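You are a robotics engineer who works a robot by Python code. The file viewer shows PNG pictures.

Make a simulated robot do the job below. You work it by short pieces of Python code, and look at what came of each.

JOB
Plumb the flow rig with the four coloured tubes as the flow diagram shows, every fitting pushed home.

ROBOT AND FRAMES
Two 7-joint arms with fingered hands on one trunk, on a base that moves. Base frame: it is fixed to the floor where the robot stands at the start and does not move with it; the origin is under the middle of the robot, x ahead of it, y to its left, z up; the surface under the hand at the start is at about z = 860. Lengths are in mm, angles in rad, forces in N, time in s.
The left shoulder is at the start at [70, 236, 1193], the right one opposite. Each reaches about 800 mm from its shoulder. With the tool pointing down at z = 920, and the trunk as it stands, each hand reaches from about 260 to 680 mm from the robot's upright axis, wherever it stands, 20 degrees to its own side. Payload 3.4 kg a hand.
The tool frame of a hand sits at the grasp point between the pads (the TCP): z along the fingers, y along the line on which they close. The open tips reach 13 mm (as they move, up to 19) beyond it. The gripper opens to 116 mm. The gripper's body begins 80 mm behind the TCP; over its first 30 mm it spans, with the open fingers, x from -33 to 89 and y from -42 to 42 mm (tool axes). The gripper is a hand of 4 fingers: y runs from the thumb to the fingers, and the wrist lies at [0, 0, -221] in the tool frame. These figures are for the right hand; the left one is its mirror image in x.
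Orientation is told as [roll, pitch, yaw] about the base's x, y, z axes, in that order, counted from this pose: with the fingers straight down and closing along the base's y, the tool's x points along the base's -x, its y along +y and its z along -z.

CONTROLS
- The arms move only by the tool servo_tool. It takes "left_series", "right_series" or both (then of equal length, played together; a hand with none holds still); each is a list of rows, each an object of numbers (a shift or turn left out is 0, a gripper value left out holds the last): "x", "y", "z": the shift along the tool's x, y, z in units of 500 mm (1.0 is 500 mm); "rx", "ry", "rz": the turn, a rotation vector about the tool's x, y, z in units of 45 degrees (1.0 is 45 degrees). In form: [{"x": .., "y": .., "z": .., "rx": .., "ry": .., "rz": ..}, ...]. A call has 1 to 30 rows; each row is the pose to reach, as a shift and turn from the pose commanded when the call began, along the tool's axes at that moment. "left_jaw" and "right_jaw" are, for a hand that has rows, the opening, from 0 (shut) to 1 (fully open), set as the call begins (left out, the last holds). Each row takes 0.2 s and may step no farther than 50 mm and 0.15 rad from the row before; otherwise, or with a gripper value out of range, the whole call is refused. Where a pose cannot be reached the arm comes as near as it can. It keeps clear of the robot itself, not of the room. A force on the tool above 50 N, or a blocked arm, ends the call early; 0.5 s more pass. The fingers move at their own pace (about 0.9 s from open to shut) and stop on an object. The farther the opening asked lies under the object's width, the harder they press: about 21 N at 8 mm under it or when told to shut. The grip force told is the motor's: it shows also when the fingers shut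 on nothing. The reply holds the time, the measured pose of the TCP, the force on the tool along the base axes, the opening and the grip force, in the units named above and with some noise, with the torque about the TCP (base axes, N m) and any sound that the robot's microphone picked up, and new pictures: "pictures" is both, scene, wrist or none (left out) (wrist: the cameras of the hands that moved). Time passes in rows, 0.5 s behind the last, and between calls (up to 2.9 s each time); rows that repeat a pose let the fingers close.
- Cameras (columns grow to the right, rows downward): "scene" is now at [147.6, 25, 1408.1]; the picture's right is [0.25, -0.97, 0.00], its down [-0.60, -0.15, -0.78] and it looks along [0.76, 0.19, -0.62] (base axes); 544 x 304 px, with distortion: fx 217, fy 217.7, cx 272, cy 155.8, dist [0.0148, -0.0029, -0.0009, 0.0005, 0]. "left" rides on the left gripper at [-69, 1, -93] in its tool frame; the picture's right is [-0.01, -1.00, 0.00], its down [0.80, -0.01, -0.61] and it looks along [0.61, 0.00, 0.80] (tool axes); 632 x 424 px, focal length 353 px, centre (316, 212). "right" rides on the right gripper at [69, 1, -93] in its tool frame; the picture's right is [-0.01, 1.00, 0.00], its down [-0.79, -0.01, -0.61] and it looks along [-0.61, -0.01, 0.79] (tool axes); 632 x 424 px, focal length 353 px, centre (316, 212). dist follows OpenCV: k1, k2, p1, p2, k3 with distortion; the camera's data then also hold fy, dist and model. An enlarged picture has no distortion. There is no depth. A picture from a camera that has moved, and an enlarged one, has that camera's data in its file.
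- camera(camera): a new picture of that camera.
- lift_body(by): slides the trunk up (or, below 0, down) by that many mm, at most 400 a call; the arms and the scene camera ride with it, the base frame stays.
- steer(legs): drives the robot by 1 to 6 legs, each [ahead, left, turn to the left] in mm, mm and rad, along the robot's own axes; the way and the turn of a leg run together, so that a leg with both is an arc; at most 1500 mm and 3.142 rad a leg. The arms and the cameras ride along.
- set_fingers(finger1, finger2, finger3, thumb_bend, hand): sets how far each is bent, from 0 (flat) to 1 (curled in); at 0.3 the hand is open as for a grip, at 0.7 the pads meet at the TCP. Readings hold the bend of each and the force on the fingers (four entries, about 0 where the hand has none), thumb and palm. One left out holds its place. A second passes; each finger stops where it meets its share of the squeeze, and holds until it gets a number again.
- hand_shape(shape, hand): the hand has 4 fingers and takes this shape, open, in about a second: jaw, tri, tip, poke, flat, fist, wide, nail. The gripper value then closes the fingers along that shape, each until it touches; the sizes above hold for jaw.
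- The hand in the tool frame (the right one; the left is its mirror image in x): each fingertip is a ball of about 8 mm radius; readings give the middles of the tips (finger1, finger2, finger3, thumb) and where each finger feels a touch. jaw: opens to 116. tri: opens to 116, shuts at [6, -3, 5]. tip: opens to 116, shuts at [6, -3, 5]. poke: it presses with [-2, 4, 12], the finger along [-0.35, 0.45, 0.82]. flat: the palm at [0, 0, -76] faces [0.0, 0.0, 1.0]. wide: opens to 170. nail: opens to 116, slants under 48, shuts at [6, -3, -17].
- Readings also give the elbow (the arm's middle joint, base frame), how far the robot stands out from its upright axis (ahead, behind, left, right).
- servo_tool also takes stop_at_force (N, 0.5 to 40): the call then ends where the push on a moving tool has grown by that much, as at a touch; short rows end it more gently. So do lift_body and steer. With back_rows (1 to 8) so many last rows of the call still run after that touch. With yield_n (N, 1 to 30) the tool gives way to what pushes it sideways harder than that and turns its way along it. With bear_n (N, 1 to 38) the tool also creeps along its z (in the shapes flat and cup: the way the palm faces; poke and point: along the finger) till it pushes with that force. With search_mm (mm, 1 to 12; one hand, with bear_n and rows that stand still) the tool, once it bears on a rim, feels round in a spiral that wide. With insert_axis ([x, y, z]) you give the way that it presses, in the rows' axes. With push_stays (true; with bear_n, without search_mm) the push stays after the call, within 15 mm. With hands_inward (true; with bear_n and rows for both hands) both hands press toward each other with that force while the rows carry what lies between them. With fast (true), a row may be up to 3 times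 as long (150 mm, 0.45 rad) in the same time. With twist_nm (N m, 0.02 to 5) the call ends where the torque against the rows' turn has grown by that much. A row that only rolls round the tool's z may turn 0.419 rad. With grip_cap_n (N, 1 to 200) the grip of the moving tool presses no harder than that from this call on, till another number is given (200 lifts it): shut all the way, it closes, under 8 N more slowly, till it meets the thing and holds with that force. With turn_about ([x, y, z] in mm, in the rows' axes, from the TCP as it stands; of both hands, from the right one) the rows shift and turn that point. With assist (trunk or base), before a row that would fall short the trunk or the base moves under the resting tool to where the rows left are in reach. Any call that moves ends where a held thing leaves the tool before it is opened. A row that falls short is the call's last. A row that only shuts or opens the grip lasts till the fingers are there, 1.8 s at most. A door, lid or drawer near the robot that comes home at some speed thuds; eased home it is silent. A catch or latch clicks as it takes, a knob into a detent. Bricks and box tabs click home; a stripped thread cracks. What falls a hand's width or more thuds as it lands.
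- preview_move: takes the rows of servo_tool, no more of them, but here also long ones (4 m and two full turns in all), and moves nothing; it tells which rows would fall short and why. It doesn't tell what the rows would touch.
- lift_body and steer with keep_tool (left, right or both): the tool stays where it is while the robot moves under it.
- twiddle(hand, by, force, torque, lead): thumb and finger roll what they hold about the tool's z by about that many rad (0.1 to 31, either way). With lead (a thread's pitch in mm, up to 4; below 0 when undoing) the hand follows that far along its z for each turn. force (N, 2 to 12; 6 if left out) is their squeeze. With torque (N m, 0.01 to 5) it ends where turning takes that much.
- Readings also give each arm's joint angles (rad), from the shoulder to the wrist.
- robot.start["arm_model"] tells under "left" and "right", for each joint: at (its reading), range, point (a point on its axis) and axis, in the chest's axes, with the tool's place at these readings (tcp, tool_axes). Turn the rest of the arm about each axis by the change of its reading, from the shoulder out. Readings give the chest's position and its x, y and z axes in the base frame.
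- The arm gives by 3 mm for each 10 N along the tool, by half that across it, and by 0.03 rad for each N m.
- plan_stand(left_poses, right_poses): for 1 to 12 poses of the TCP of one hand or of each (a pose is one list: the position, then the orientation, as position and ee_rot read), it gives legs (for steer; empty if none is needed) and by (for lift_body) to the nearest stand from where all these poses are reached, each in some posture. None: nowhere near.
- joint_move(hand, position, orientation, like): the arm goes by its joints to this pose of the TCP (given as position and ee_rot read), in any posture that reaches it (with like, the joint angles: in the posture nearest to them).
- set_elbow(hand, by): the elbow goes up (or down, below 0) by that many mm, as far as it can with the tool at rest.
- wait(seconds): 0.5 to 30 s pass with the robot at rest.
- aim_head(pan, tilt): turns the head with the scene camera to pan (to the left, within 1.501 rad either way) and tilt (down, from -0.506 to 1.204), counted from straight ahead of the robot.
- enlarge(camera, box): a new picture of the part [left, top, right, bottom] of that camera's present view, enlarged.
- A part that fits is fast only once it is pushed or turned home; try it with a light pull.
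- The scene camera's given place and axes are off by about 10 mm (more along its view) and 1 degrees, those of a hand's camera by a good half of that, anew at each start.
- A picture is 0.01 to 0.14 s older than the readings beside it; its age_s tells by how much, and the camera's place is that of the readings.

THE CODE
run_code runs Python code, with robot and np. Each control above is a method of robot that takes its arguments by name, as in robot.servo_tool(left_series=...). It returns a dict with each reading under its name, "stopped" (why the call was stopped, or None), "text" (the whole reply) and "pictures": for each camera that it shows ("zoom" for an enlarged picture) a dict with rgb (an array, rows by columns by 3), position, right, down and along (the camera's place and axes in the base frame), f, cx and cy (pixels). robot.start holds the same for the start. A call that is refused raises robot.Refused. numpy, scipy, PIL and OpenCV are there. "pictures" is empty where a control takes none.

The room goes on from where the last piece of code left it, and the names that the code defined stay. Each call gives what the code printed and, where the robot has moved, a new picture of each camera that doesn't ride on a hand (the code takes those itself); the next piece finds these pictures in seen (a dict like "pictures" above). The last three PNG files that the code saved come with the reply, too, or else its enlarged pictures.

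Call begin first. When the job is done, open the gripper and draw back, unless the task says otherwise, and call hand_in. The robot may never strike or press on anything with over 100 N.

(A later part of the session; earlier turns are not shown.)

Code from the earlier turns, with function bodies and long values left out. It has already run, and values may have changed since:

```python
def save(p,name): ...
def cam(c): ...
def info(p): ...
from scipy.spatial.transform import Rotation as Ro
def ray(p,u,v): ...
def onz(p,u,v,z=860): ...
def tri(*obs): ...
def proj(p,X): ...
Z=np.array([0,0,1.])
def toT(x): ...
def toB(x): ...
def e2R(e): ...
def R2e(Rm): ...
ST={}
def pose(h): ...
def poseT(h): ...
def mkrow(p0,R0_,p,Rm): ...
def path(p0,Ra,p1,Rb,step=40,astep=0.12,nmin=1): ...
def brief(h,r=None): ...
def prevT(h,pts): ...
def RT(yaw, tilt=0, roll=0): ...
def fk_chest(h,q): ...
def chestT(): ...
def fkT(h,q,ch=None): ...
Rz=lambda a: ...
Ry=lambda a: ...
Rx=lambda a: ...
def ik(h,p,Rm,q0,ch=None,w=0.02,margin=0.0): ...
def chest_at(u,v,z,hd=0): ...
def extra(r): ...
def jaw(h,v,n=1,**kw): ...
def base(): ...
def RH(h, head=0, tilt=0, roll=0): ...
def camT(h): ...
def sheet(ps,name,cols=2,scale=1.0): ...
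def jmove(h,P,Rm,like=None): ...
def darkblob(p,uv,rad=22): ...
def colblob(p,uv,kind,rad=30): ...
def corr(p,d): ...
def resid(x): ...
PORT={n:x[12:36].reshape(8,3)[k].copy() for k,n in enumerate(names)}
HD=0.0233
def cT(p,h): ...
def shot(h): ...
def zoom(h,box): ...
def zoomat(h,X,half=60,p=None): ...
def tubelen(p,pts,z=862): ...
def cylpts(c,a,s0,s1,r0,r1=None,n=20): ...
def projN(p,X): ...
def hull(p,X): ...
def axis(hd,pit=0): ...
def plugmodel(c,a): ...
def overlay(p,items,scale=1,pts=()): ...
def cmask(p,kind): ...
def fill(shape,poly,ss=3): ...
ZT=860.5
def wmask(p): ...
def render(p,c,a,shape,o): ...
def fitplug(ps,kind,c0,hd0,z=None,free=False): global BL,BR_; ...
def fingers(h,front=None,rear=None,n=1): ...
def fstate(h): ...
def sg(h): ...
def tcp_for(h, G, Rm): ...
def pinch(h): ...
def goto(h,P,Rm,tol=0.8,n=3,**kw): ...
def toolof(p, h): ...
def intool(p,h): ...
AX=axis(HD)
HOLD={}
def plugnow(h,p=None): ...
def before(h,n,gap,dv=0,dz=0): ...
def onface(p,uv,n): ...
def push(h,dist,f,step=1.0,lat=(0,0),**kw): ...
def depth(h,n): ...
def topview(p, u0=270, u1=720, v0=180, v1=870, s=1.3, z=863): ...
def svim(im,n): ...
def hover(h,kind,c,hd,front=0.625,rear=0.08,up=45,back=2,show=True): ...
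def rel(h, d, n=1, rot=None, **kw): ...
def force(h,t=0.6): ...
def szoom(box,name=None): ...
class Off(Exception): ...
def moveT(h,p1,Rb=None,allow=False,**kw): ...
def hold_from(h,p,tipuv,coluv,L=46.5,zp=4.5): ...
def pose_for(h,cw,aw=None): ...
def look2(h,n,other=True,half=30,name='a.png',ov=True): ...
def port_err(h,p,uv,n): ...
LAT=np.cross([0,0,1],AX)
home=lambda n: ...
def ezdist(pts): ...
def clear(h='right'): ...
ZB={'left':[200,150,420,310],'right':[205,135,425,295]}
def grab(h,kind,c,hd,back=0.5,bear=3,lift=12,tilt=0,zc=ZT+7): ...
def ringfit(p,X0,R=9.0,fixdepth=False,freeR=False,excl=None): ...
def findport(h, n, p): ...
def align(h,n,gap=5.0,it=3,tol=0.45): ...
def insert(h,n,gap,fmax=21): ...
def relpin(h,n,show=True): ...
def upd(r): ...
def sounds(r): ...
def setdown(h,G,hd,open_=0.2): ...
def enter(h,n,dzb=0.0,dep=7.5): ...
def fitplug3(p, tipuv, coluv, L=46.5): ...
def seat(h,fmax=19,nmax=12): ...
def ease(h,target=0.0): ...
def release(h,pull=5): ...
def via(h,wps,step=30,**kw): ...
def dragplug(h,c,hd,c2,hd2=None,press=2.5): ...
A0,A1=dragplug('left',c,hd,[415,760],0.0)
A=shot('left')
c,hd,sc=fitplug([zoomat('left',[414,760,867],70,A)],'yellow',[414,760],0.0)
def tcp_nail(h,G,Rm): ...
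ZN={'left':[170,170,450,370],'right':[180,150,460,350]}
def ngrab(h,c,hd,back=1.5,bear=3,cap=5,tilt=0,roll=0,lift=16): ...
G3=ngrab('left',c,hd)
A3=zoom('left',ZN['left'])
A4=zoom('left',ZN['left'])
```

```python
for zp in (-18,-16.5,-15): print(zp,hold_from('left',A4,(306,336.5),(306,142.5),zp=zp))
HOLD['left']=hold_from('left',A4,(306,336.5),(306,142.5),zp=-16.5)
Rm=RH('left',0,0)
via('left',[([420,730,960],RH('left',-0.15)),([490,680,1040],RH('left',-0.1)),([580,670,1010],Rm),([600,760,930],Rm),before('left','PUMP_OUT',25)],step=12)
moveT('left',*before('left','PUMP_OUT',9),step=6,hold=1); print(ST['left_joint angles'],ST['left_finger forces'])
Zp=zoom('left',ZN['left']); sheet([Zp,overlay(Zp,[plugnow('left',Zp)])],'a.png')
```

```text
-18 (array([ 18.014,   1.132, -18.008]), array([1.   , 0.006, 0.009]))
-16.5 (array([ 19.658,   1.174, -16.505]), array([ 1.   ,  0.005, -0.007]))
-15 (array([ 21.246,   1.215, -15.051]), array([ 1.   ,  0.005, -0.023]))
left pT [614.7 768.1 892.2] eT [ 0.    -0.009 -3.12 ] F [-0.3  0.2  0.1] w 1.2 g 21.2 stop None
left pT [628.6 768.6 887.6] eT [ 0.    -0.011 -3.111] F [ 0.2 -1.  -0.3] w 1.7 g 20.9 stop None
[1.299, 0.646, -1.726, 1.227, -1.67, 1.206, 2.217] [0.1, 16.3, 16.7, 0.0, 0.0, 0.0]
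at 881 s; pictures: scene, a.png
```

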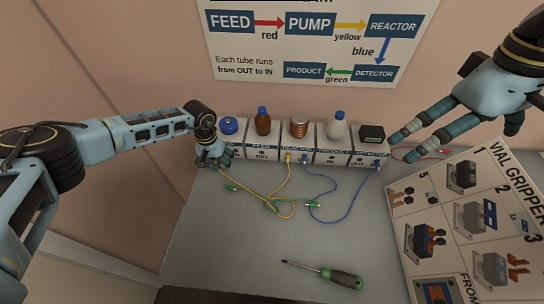

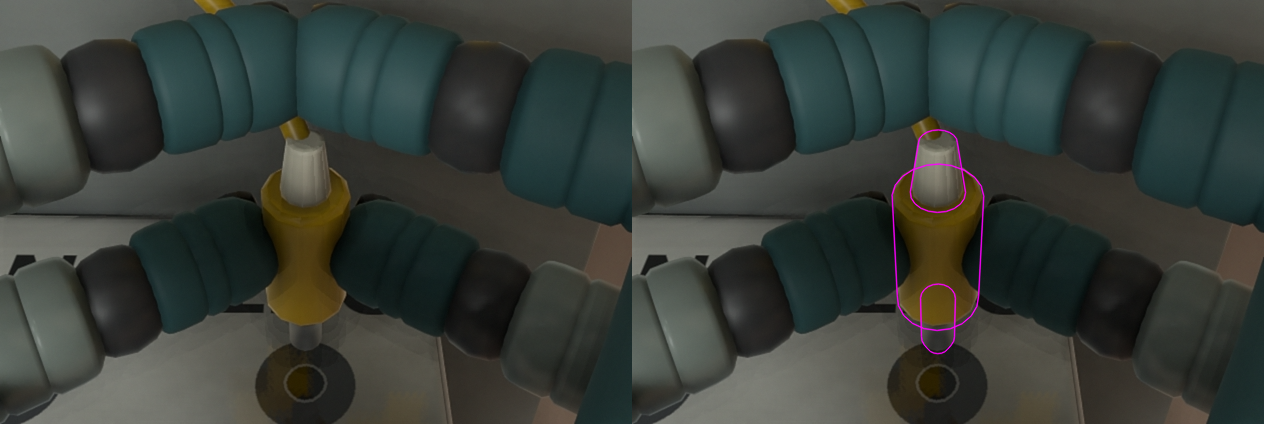

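```python
print(enter('left','PUMP_OUT',dzb=0.6))
```

```text
port from pin [10.9  -0.05  1.27] 53 53
  port from pin [3.88 0.28 0.8 ] 53 53
  port from pin [ 3.73 -0.44  0.48] 53 53
  in 7.4 [-5.037  0.489  0.3  ] [16.4, 17.6] None
True
at 887 s; pictures: scene, a.png
```

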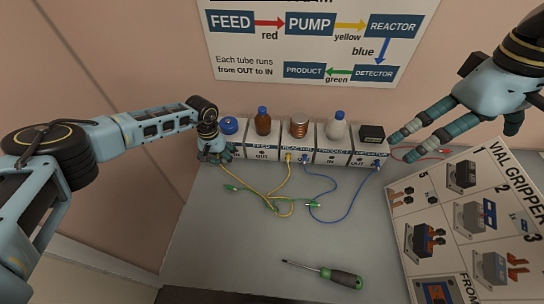

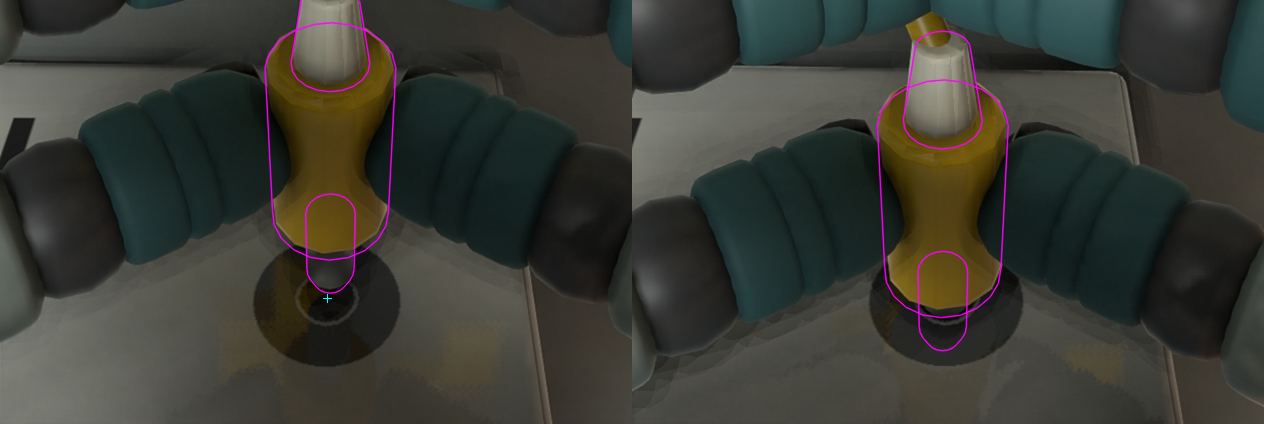

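```python
def regrip(h,dz=-2.5,back=2.5,dtilt=0.08):
    ease(h,0)
    jaw(h,0.19,n=3)
    p0,Ra=poseT(h); G=pinch(h); Rn=Ro.from_rotvec(-LAT*dtilt).as_matrix()@Ra
    P=G-AX*back+Z*dz-Rn@(Ra.T@(G-p0))
    r=upd(robot.servo_tool(**{h+'_series':[mkrow(p0,Ra,p,Rm) for p,Rm in path(p0,Ra,P,Rn,3,0.04)]}))
    A0=zoom(h,ZN[h] if ST[h+'_shape']=='nail' else ZB[h])
    jaw(h,0.0,n=8); print(ST[h+'_fingertips'],ST[h+'_finger forces'])
    return A0,zoom(h,ZN[h] if ST[h+'_shape']=='nail' else ZB[h])
A0,A1=regrip('left')
ok=seat('left'); print(ok)
sheet([A0,A1,zoom('left',ZN['left'])],'a.png',cols=3,scale=0.75)
```

```text
eased [-1.  -0.7 -0.3] [646.7 768.8 890. ]
left pT [646.8 769.3 889.6] eT [-0.001 -0.011 -3.111] F [ 0.1 -0.3  0.1] w 22.0 g 0.1 stop None
left pT [646.6 768.9 885.7] eT [ 0.     0.073 -3.111] F [ 0.1 -0.7 -2. ] w 0.1 g 21.0 stop None
[[-18.9, 5.5, -17.9], [18.4, 10.9, -17.4], [18.8, -11.9, -18.3], [-19.2, -4.4, -19.4]] [0.0, 18.8, 18.8, 0.0, 0.1, 0.1]
  +0.3 [-2.6 -0.1 -0.7] [18.9, 19.0] 
  +-1.2 [-5.6 -0.2 -0.8] [18.9, 19.0] 
  +1.5 [-8.8 -0.4 -1.1] [19.8, 18.9] 
  +2.2 [-11.7  -0.7   0.3] [19.5, 19.2] 
  +2.8 [-13.8  -0.2   0. ] [19.4, 19.2] 
  ** heard: snap
  +6.0 [-9.2 -0.8 -0.4] [19.7, 19.1] 
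  +6.5 [-13.9  -0.8  -1.7] [19.6, 19.2] 
True
at 903 s; pictures: scene, a.png
```

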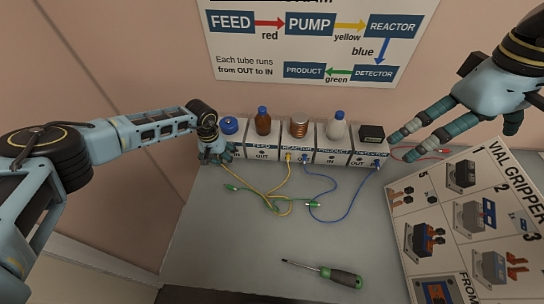

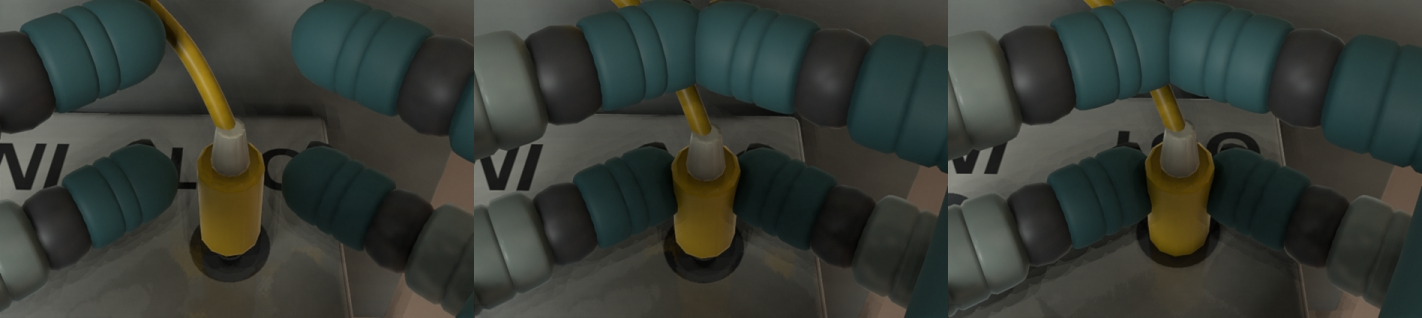

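```python
release('left',pull=4)
moveT('left',[580,740,1000],RH('left',-0.1))
upd(robot.hand_shape(shape='wide',hand='left'))
moveT('left',[550,620,1060],RH('left',-0.1,-0.42),hold=1)
B=shot('left'); svim(topview(B,410,710,380,820,2.1,z=866),'b.png')
```

```text
eased [-0.3 -2.1 -2.5] [652.2 769.7 885.9]
  eased [ 3.4 -1.  -1.3] [651.9 769.4 884.7]
  eased [ 0.4 -0.1 -0.4] [652.2 769.2 884.6]
left pT [652.2 769.1 885. ] eT [ 0.001  0.074 -3.11 ] F [ 0.2  0.4 -0.3] w 25.1 g 0.0 stop None
left pT [644.4 768.8 926. ] eT [-0.001  0.076 -3.108] F [-0.6 -0.4  0. ] w 25.1 g 0.1 stop None
left pT [578.3 740.5 998.5] eT [-0.001  0.004  3.046] F [ 0.5  0.3 -0.6] w 25.1 g 0.1 stop None
left pT [ 551.3  619.9 1060.7] eT [ 0.003 -0.419  3.04 ] F [ 0.3 -0.4  0.4] w 168.7 g 0.1 stop None
at 916 s; pictures: scene, b.png
```

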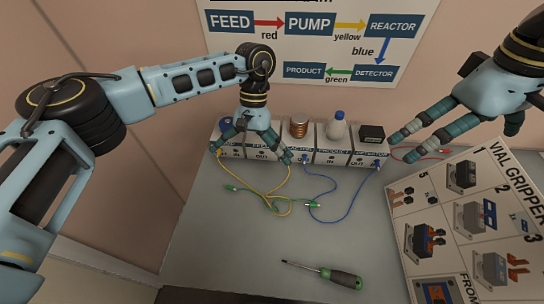

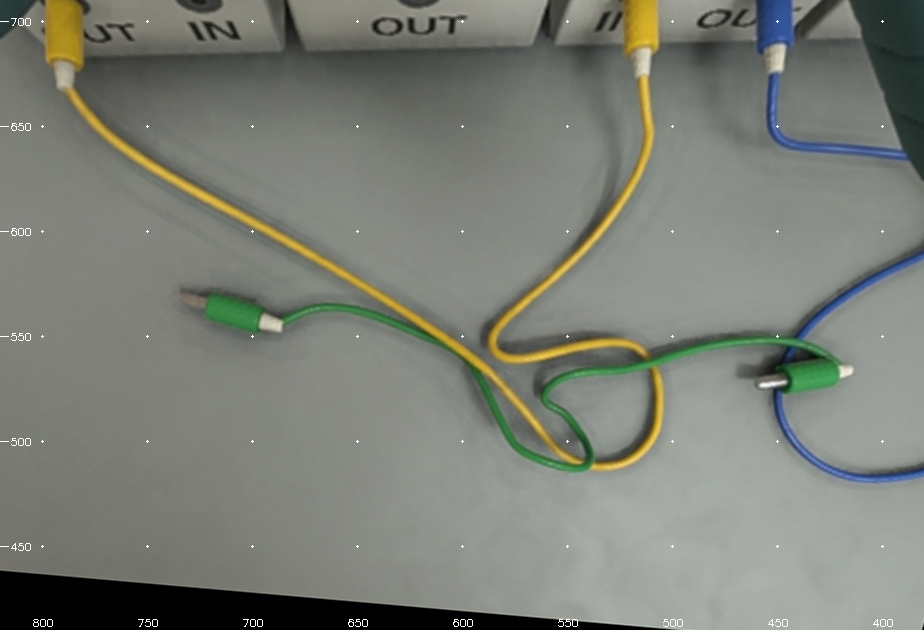

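```python
c,hd,sc=fitplug([B],'green',[561,709],1.25); print(c,hd,sc)
moveT('left',[480,780,1200],RH('left',-0.3,0)); 
upd(robot.hand_shape(shape='jaw',hand='left')); jaw('left',0.3)
r=upd(robot.steer(legs=[[0,80,0]])); base(); brief('left'); brief('right')
upd(robot.hand_shape(shape='nail',hand='right')); jaw('right',0.2,n=6); fstate('right')
for P,Rm in ((tcp_nail('right',c,RH('right',hd)),RH('right',hd)),(tcp_nail('right',PORT['PROD_IN']-AX*14,RH('right',HD,0)),RH('right',HD,0))):
    q,e,ea,pts=ik('right',P,Rm,ST['right_joint angles'],w=0.01); print(np.round(q,2),round(e,1),ezdist(pts))
moveT('right',[520,620,1020],RH('right',1.1))
c,hd=hover('right','green',c,hd,front=None,up=15)
```

```text
[560.786 706.988 867.5  ] 1.2655518042299878 0.736
left pT [ 479.1  782.6 1198.6] eT [0.003 0.003 2.835] F [-0.3 -1.2  0.5] w 168.7 g 0.0 stop None
left pT [ 478.5  781.3 1199.9] eT [0.003 0.003 2.835] F [-1.1  0.4  0.3] w 35.2 g 0.0 stop None
base [ 84.5 608. ] -0.003 chest z 1290.0
left pT [ 477.1  858.1 1199.5] eT [0.001 0.003 2.837] F [ 0.7  0.2 -0.1] w 35.2 g 0.1 stop None
right pT [ 500.6  347.4 1220.9] eT [ 0.001 -0.001  0.399] F [ 0.1 -0.4  1. ] w 168.8 g 0.1 stop None
right pT [ 500.7  349.3 1221.3] eT [-0.001  0.001  0.401] F [ 0.4 -0.8  0.3] w 22.3 g 0.1 stop None
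  bend [0.67, 0.66, 0.67, 0.48] front tips [-19.0, 20.0, -16.8] [-19.1, -19.0, -17.0] ff [0.0, 0.1, 0.1, 0.1, 0.1, 0.0]
[ 1.21 -0.2  -1.86  0.8  -1.69  1.18  1.39] 0.0 357
[ 1.32  0.5  -1.75  0.99 -1.6   1.2   2.07] 0.0 228
right pT [ 519.2  623.  1021.4] eT [ 0.002 -0.002  1.1  ] F [-0.4  0.4  0.5] w 22.2 g 0.0 stop None
right pT [555.1 686.5 887.9] eT [-0.001  0.004  1.265] F [ 0.6 -0.6 -0.1] w 22.2 g 0.1 stop None
plug [560.786 707.318 867.5  ] 1.287 0.843 [1.3, -0.117, -1.824, 0.998, -1.689, 1.244, 1.48]
at 931 s; pictures: scene, a.png
```

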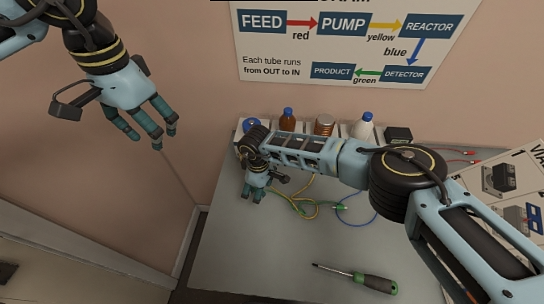

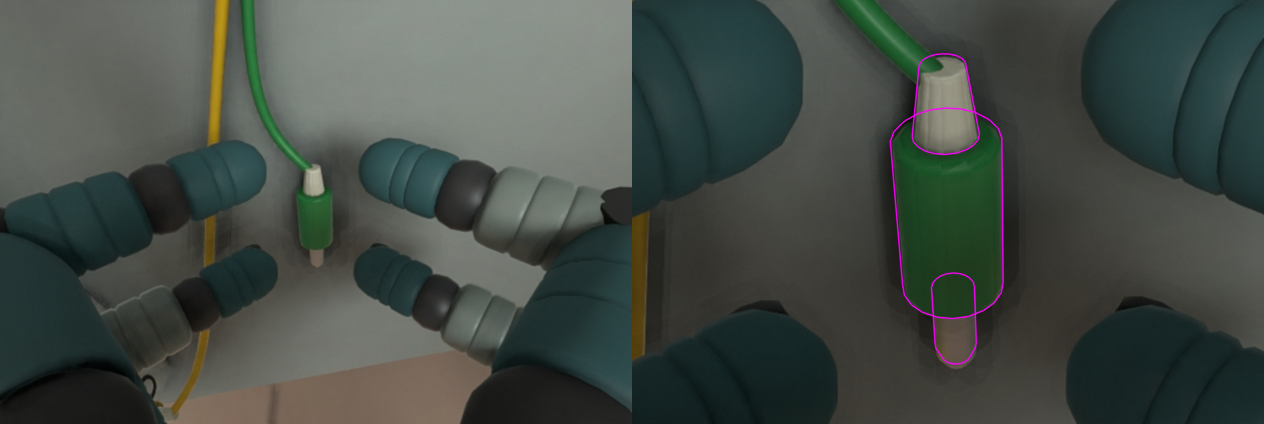

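```python
def full(h):
    r=upd(robot.servo_tool(**{h+'_series':[dict(z=0)]*5,h+'_jaw':0.0},grip_cap_n=200)); print(ST[h+'_fingertips'],ST[h+'_finger forces'])
    return zoom(h,ZN[h])
G3=ngrab('right',c,hd+0.11,back=1.0,tilt=-0.03)
A3=full('right')
sheet(list(G3)+[A3],'a.png')
```

```text
right pT [556.  688.  874.1] eT [-0.003  0.029  1.397] F [-0.5  1.2  1.1] w 22.2 g 0.1 stop None
right pT [556.8 686.8 861.6] eT [-0.007  0.028  1.395] F [1.7 0.1 0.3] w 22.2 g 0.0 stop None
right pT [555.9 688.  851.6] eT [-0.006  0.03   1.396] F [-0.7  0.3  0.5] w 22.2 g 0.0 stop stopped in row 6 (right hand): the force on the tool changed by as much as was asked; the commanded pose now lies on the row's line, as far along as the tool got
right pT [555.7 687.8 851.5] eT [-0.005  0.028  1.396] F [-0.6 -0.5  2.5] w 0.3 g 5.1 stop None
[[18.8, 6.8, -15.3], [-18.6, 13.5, -18.2], [-18.6, -12.7, -18.2], [19.3, -3.2, -17.1]] [0.0, 4.3, 3.9, 0.1, 0.1, 0.1]
right pT [556.1 686.6 868. ] eT [0.002 0.033 1.396] F [-0.2  0.9 -0.3] w 0.3 g 5.0 stop None
[[18.8, 6.8, -15.3], [-18.6, 13.5, -18.2], [-18.6, -12.7, -18.2], [19.3, -3.2, -17.1]] [0.0, 4.2, 3.8, 0.1, 0.0, 0.0]
[[18.8, 6.8, -15.3], [-19.6, 11.3, -17.9], [-19.2, -10.5, -18.8], [19.3, -3.2, -17.1]] [0.1, 17.2, 16.8, 0.0, 0.0, 0.1]
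at 946 s; pictures: scene, a.png
```

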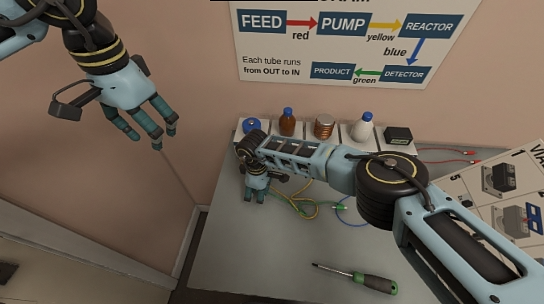

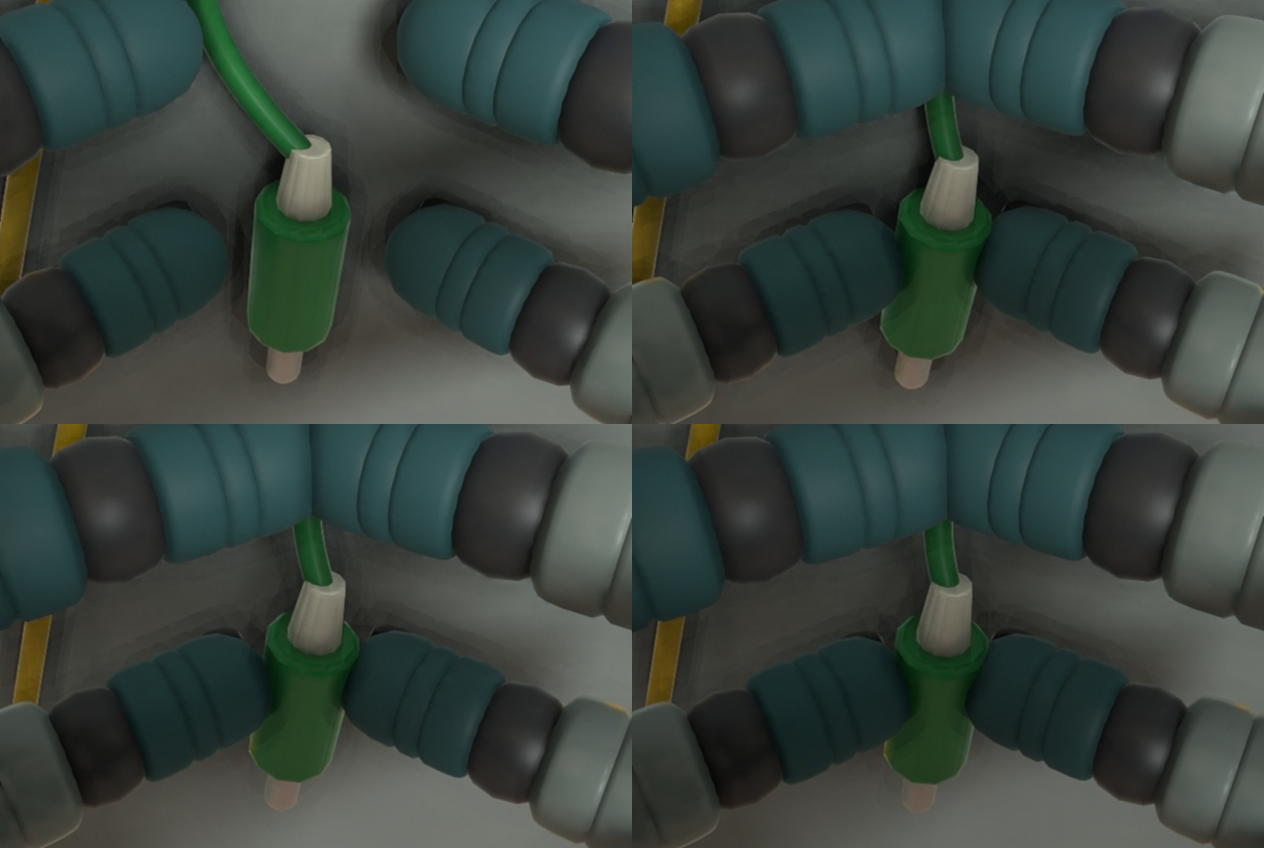

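```python
HOLD['right']=hold_from('right',A3,(287,372),(319,162),zp=-16.3); print(HOLD['right'])
via('right',[([530,660,915],RH('right',1.3)),([520,520,945],RH('right',0.7)),([590,400,915],RH('right',0.2)),before('right','PROD_IN',22)],step=13)
moveT('right',*before('right','PROD_IN',9),step=6,hold=1); print(ST['right_joint angles'],ST['right_finger forces'])
Zp=zoom('right',ZN['right']); sheet([Zp,overlay(Zp,[plugnow('right',Zp)])],'a.png')
```

```text
(array([-19.903,  -1.684, -16.301]), array([-0.993, -0.121, -0.001]))
right pT [624.  378.4 888.7] eT [ 0.001 -0.001  0.144] F [-0.2  0.2  0.7] w 0.3 g 21.0 stop None
right pT [638.3 382.4 889. ] eT [ 0.003 -0.001  0.146] F [-0.8  0.3 -0.6] w 0.3 g 21.3 stop None
[1.33, 0.599, -1.772, 1.182, -1.635, 1.182, 2.046] [0.0, 14.7, 14.1, 0.0, 0.1, 0.1]
at 958 s; pictures: scene, a.png
```

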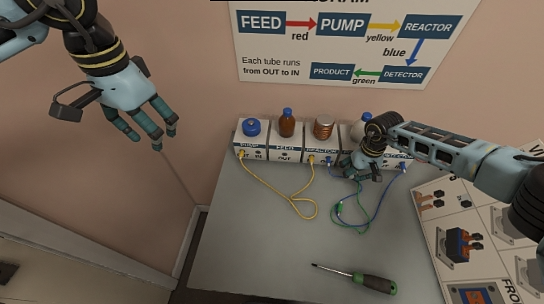

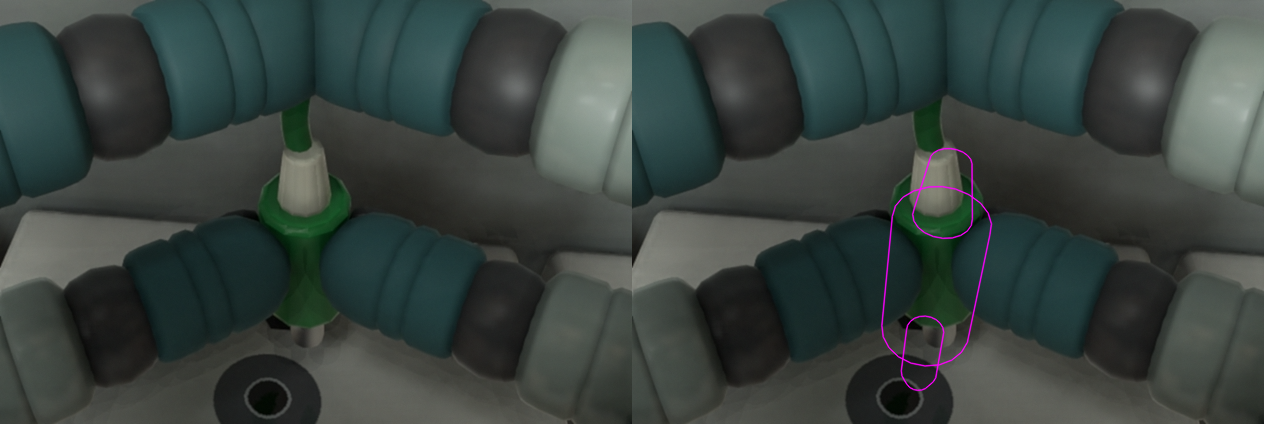

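```python
for zp in (-15,-13.5,-12): print(zp,hold_from('right',Zp,(308,333),(303,152),zp=zp))
print(ST['right_fingertips'])
HOLD['right']=hold_from('right',Zp,(308,333),(303,152),zp=-13.5)
moveT('right',*before('right','PROD_IN',9),step=4,astep=0.05,hold=1); print(ST['right_finger forces'])
Zp=zoom('right',ZN['right']); sheet([Zp,overlay(Zp,[plugnow('right',Zp)])],'a.png')
```

```text
-15 (array([-15.639,  -0.949, -15.551]), array([-0.987,  0.001,  0.162]))
-13.5 (array([-17.473,  -0.982, -13.725]), array([-0.989,  0.001,  0.146]))
-12 (array([-19.236,  -1.014, -11.969]), array([-0.991,  0.001,  0.13 ]))
[[18.8, 6.8, -15.3], [-19.4, 10.3, -19.2], [-18.6, -9.6, -19.3], [19.2, -2.7, -17.1]]
right pT [643.7 381.9 889.4] eT [ 0.    -0.144  0.022] F [ 0.3 -0.1  0.3] w 0.3 g 21.0 stop None
[0.1, 14.7, 14.1, 0.0, 0.0, 0.0]
at 959 s; pictures: scene, a.png
```

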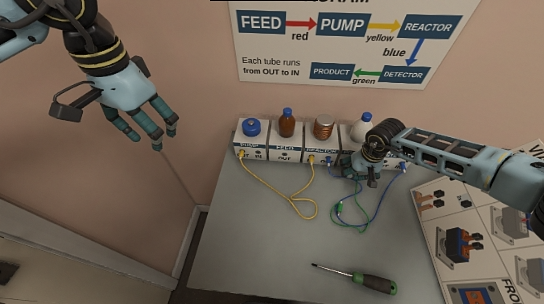

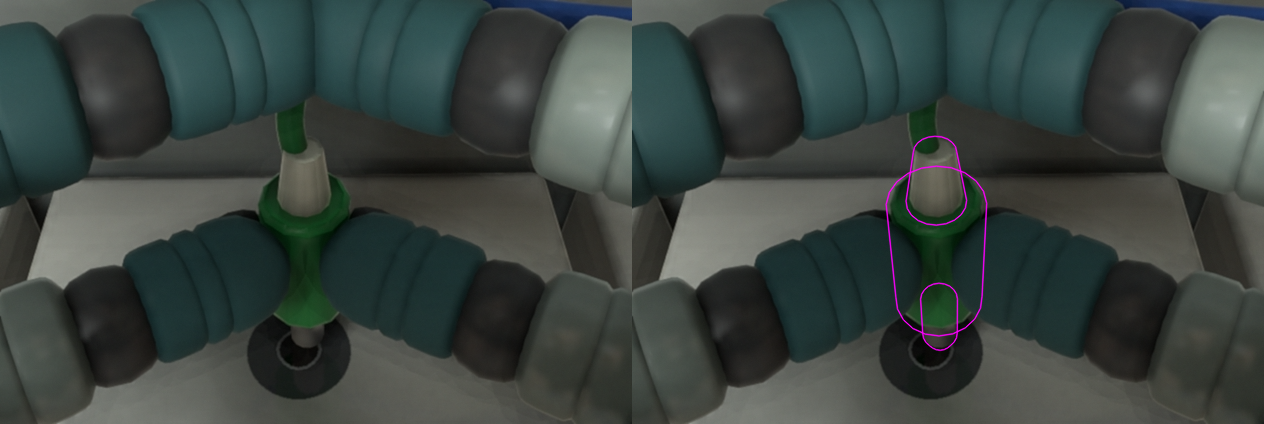

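```python
HOLD['right']=hold_from('right',Zp,(308,333),(303,152),zp=-12)
print(enter('right','PROD_IN',dzb=0.0))
```

```text
port from pin [ 5.11 -1.79 -1.14] 51 53
  port from pin [3.65 0.26 0.33] 53 53
  in 1.9 [-4.07  -0.941  1.5  ] [15.6, 15.4] stopped in row 9 (right hand): the force on the tool changed by as much as was asked; the commanded pose now lies on the row's line, as far along as the tool got
False
at 963 s; pictures: scene, a.png
```

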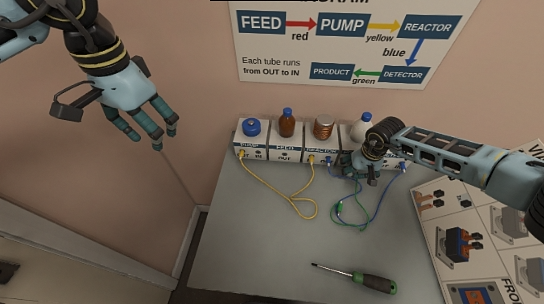

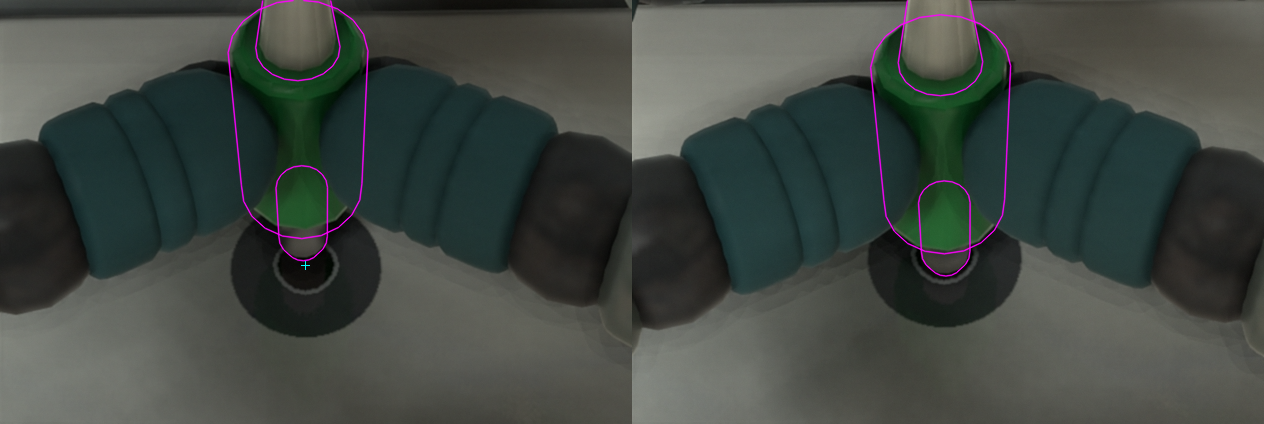

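```python
p0=poseT('right')[0]
rel('right',Z*0.9+LAT*-0.3,1)
for k in range(4):
    r=rel('right',AX*1.8,2,stop_at_force=6); F=force('right',0.5); d=(poseT('right')[0]-p0)@AX; print(round(d,1),F,ST['right_finger forces'][1:3],r['stopped'])
    if r['stopped'] or -F[0]>8 or d>5: break
q=zoomat('right',PORT['PROD_IN']-AX*16,70); svim(overlay(q,[plugnow('right',q)]),'a.png')
```

```text
0.4 [-6.288  1.573  0.3  ] [16.4, 14.3] None
1.8 [-6.511  1.583  1.3  ] [16.7, 14.5] None
1.8 [-11.393   0.498   2.5  ] [16.5, 15.1] None
at 968 s; pictures: scene, a.png
```

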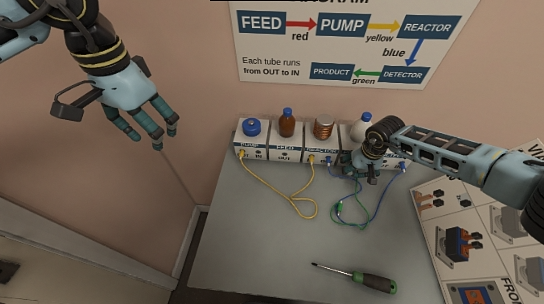

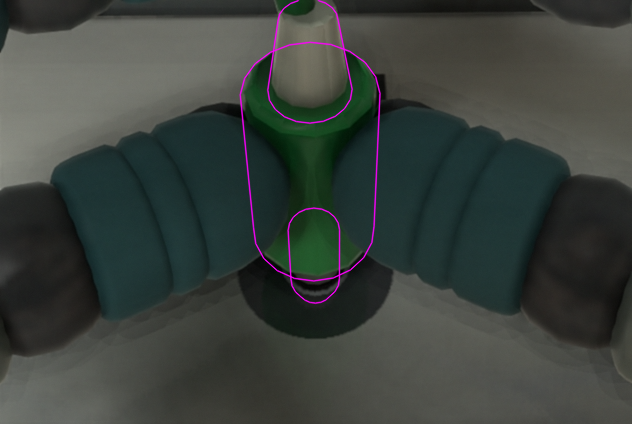

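```python
rel('right',-AX*2.5,2); print(force('right',0.5))
rel('right',Z*2.0+LAT*0.4,2); print(force('right',0.5))
e,p1,X=relpin('right','PROD_IN')
p0=poseT('right')[0]
for k in range(3):
    r=rel('right',AX*1.5,2,stop_at_force=6); F=force('right',0.5); d=(poseT('right')[0]-p0)@AX; print(round(d,1),F,ST['right_finger forces'][1:3],r['stopped'])
    if r['stopped'] or -F[0]>8 or d>3.5: break
e,p1,X=relpin('right','PROD_IN')
q=zoomat('right',PORT['PROD_IN']-AX*16,70); svim(overlay(q,[plugnow('right',q)],pts=[X]),'a.png')
```

```text
[-4.143  0.45  -0.1  ]
[-3.271  0.949 -0.8  ]
  port from pin [-5.34  0.   -1.53] 33 33
0.1 [-4.714  1.728 -0.3  ] [14.3, 13.0] None
2.5 [-7.116 -0.987 -0.1  ] [13.8, 14.1] None
2.8 [-8.835  0.654  1.7  ] [14.7, 14.1] None
  port from pin [-7.39  0.2  -2.59] 26 27
at 974 s; pictures: scene, a.png
```

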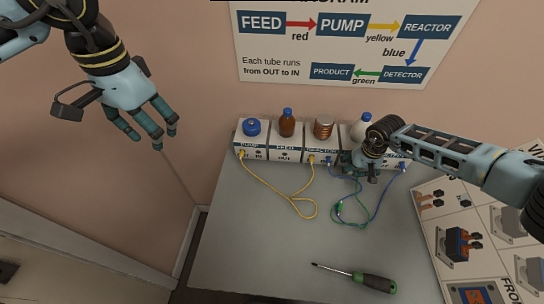

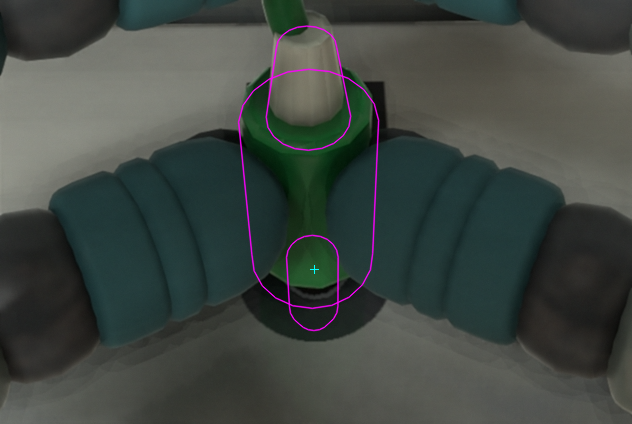

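```python
def regrip_at(h,G,tilt=0.1,roll=0.0):
    Rn=RH(h,HD,tilt,roll); nail=ST[h+'_shape']=='nail'
    P=(tcp_nail if nail else tcp_for)(h,G,Rn)
    moveT(h,P,Rn,step=3,astep=0.04,hold=1,stop_at_force=4)
    return zoom(h,ZN[h] if nail else ZB[h])
pt,Rt=toolof(p1,'right'); Gnow=pinch('right'); print(X-Gnow)
ease('right',0); jaw('right',0.2,n=3)
A0=zoom('right',ZN['right'])
A1=regrip_at('right',X-AX*21.5+Z*0.3,tilt=0.12)
sheet([A0,overlay(A1,[(X-AX*(6.5+12.75),AX)],pts=[X])],'a.png')
```

```text
[20.647  0.479 -9.789]
  eased [-1.1  0.6 -0.2] [655.5 380.9 893.1]
right pT [655.7 380.9 893.1] eT [ 0.    -0.139  0.023] F [-0.1 -0.6  0.1] w 23.5 g 0.0 stop None
right pT [651.8 382.1 884.4] eT [ 0.001 -0.124  0.025] F [ 0.8  0.7 -0.2] w 23.5 g 0.0 stop None
at 978 s; pictures: scene, a.png
```

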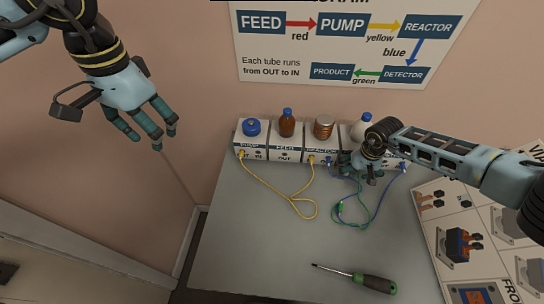

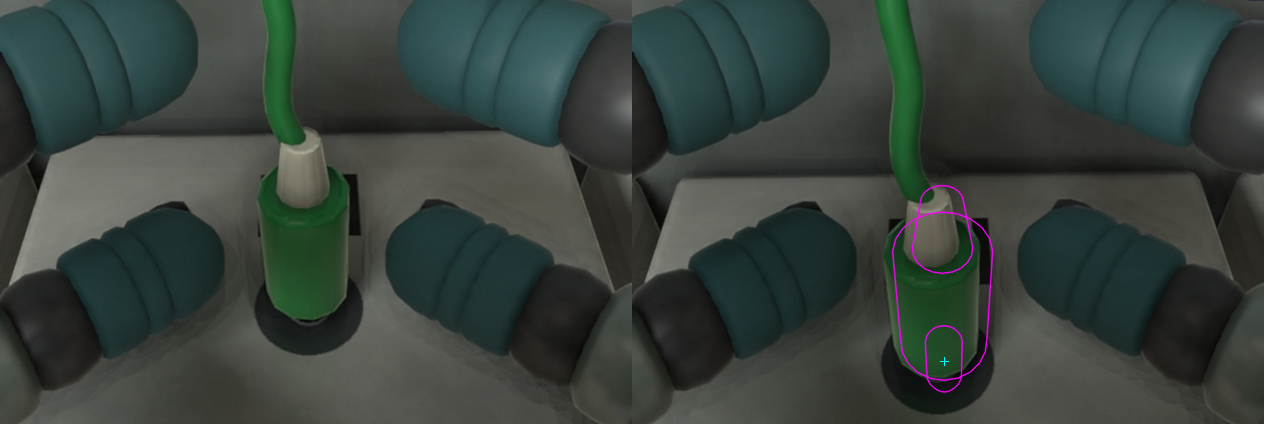

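```python
rel('right',-LAT*1.0+AX*1.0+Z*0.5,1)
jaw('right',0.0,n=8); print(ST['right_fingertips'],ST['right_finger forces'])
A0=zoom('right',ZN['right'])
ok=seat('right'); print(ok)
sheet([A0,zoom('right',ZN['right'])],'a.png')
```

```text
right pT [654.4 381.4 884.2] eT [-0.001 -0.124  0.025] F [ 0.5  0.1 -0.2] w 0.4 g 21.0 stop None
[[19.2, 5.3, -17.8], [-19.2, 11.7, -17.8], [-18.9, -10.6, -17.7], [19.4, -4.7, -18.6]] [0.0, 18.1, 17.7, 0.1, 0.0, 0.0]
  +-0.1 [-3.8  0.1  0.2] [18.8, 17.8] 
  +0.1 [-5.8 -0.6 -0.5] [18.5, 18.5] 
  +2.0 [-11.2  -0.3   0.1] [19.1, 18.9] 
  +0.8 [-12.2   0.4   0.2] [19.6, 18.9] 
  ** heard: snap
  +5.0 [-9.3 -0.2  0.3] [19.3, 19.2] 
  +5.4 [-11.9   1.3   0.2] [19.7, 19.1] 
  +6.3 [-17.8   0.9   0.1] [20.4, 19.8] 
True
at 990 s; pictures: scene, a.png
```

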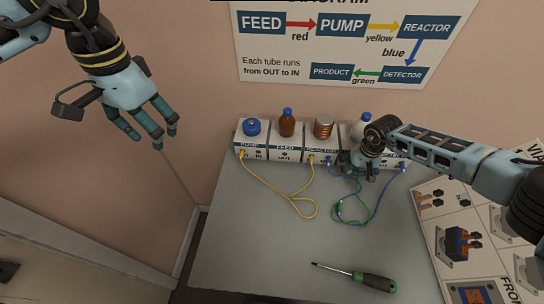

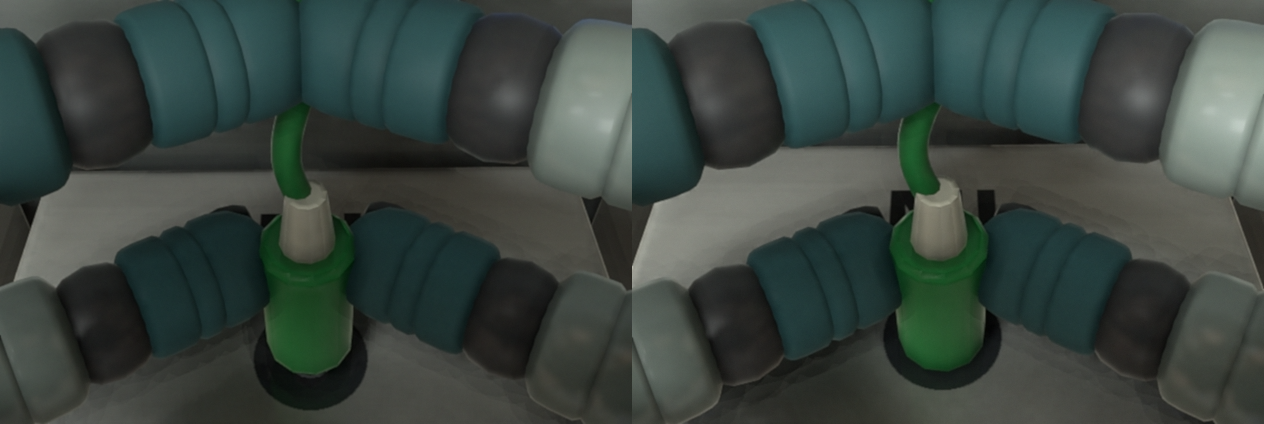

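```python
release('right',pull=4)
moveT('right',[590,380,1000],RH('right',0.1))
upd(robot.hand_shape(shape='wide',hand='right'))
moveT('right',[550,390,1010],RH('right',0.1,-0.42),hold=1)
B=shot('right'); svim(topview(B,420,710,220,560,2.4,z=866),'b.png')
```

```text
eased [-0.2  2.5 -1.1] [659.2 380.8 883.9]
  eased [ 3.4  1.7 -0.1] [660.4 379.8 884.4]
  eased [-0.1 -0.2  0.7] [660.2 381.7 884.3]
right pT [661.1 379.9 884.6] eT [-0.    -0.122  0.023] F [ 0.1  0.1 -0.1] w 26.7 g 0.1 stop None
right pT [652.7 380.5 923.4] eT [-0.    -0.126  0.023] F [-0.2 -0.8  0. ] w 26.0 g 0.0 stop None
right pT [ 588.5  379.8 1000.9] eT [ 0.002 -0.007  0.099] F [-0.1  0.3 -0.3] w 25.9 g 0.0 stop None
right pT [ 551.7  390.1 1011.2] eT [-0.005  0.422  0.097] F [-0.6 -0.4  0.5] w 169.5 g 0.1 stop None
at 1005 s; pictures: scene, b.png
```

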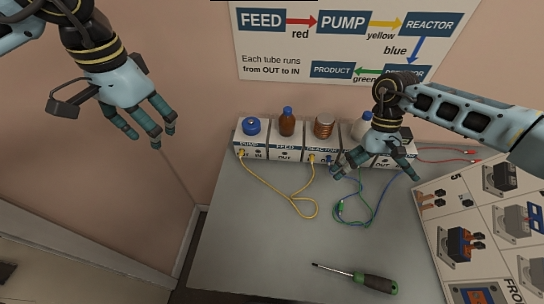

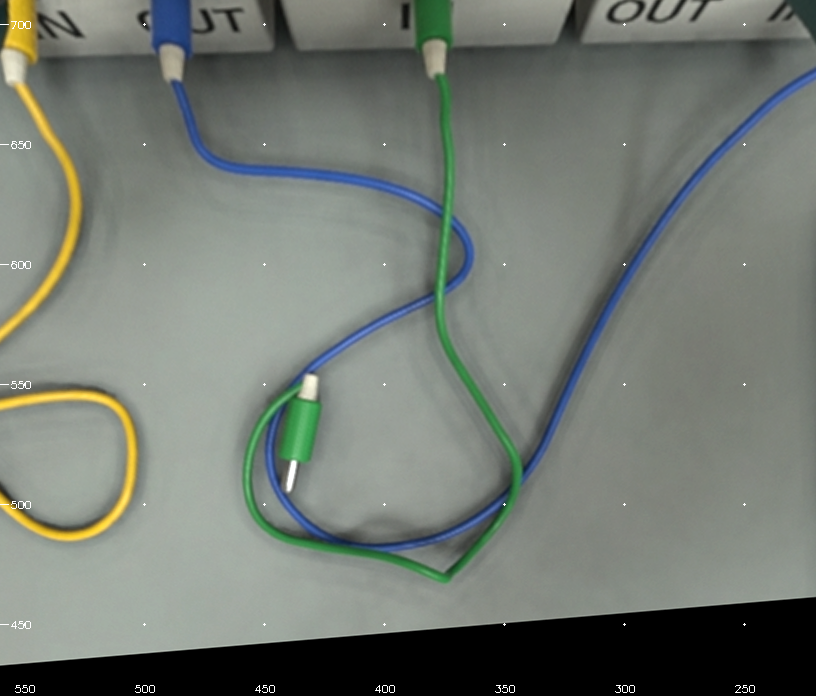

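```python
c,hd,sc=fitplug([B],'green',[531,435],2.95); print(c,hd,sc)
upd(robot.hand_shape(shape='jaw',hand='right')); jaw('right',0.4,n=3)
Rm=RH('right',hd-np.pi)
moveT('right',tcp_for('right',c+[0,0,50],Rm),Rm,hold=1); print(ST['right_joint angles'])
A=shot('right'); Az=zoomat('right',c,70,A); c,hd,sc=fitplug([Az],'green',c,hd); print(c,hd,sc)
A0,A1=dragplug('right',c,hd-np.pi,[528,400],hd-np.pi+0.3)
jaw('right',0.5,n=3); rel('right',[0,0,25],2); A=shot('right')
sheet([overlay(Az,[(c,axis(hd))]),A0,A1,A],'a.png')
```

```text
[530.937 434.775 867.5  ] 2.9447861911376867 0.862
right pT [ 551.6  389.9 1011.1] eT [-0.005  0.422  0.097] F [0.3 0.8 0.4] w 46.0 g 0.0 stop None
right pT [509.9 438.3 921.2] eT [ 0.    -0.002 -0.195] F [0.4 0.1 0.5] w 46.0 g 0.1 stop None
[1.426, 0.82, -1.848, 1.901, -1.803, 1.243, 2.902]
[531.72  435.722 867.5  ] 2.941966969910851 0.902
right pT [510.2 438.1 921.4] eT [ 0.002  0.    -0.193] F [-0.3 -0.3  0.6] w 4.0 g 0.0 stop None
right pT [512.6 441.5 896.4] eT [-0.001  0.004 -0.202] F [0.5 0.2 1.3] w 2.3 g 0.1 stop None
right pT [512.7 441.2 882.5] eT [-0.001  0.004 -0.202] F [-0.4 -0.8  0.9] w 2.3 g 0.0 stop None
right pT [507.9 398.8 880.8] eT [ 0.004 -0.001  0.101] F [1.3 0.6 4.8] w 2.3 g 0.0 stop None
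right pT [508.5 398.5 905. ] eT [0.004 0.001 0.096] F [-0.  -0.4  0. ] w 57.9 g 0.2 stop None
at 1023 s; pictures: scene, a.png
```

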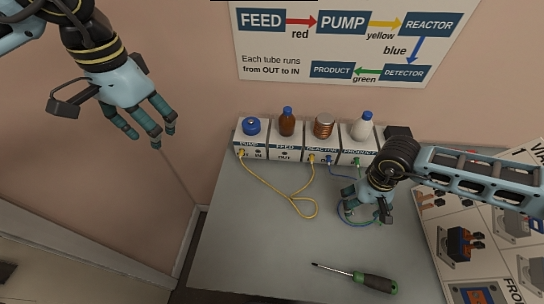

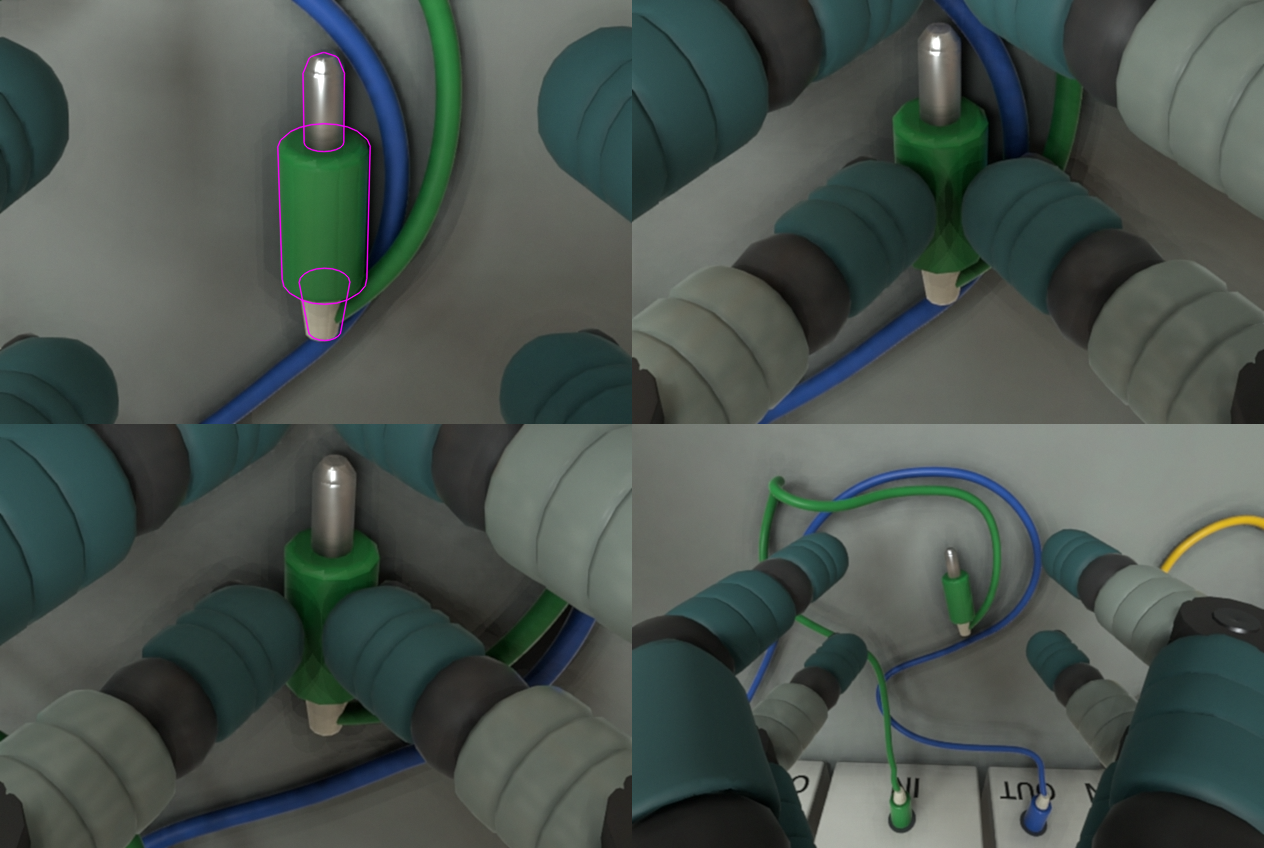

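```python
c0=onz(A,958-632,598-424,867); Az=zoomat('right',c0,70,A); c,hd,sc=fitplug([Az],'green',c0,3.35); print(c,hd,sc)
col=c-axis(hd)*22; hd2=hd+1.3; c2=col+axis(hd2)*22+np.array([-14,0,0]); print(c2)
A0,A1=dragplug('right',c,hd-np.pi,c2,hd2-np.pi)
jaw('right',0.6,n=3); rel('right',[0,0,45],3); A=shot('right')
sheet([A1,A],'a.png'); svim(topview(A,450,640,320,490,3,z=866),'b.png')
```

```text
[535.707 406.372 867.5  ] 3.4161465992395845 0.909
[542.966 390.337 867.5  ]
right pT [509.3 397.6 928.5] eT [0.004 0.005 0.096] F [-0.9  0.4  0. ] w 4.7 g 0.1 stop None
right pT [516.5 400.4 894.5] eT [-0.001 -0.004  0.28 ] F [-0.7 -0.1  0.1] w 4.0 g 0.1 stop None
right pT [517.  400.6 882.5] eT [-0.001 -0.006  0.28 ] F [ 0.1 -0.1  1. ] w 4.0 g 0.1 stop stopped in row 7 (right hand): the force on the tool changed by as much as was asked; the commanded pose now lies on the row's line, as far along as the tool got
right pT [542.2 372.  881.2] eT [ 0.004 -0.005  1.578] F [0.4 0.4 2.1] w 4.0 g 0.2 stop None
right pT [542.8 371.7 903.7] eT [ 0.004 -0.003  1.576] F [0.1 0.5 0. ] w 69.2 g 0.1 stop None
at 1039 s; pictures: scene, a.png, b.png
```

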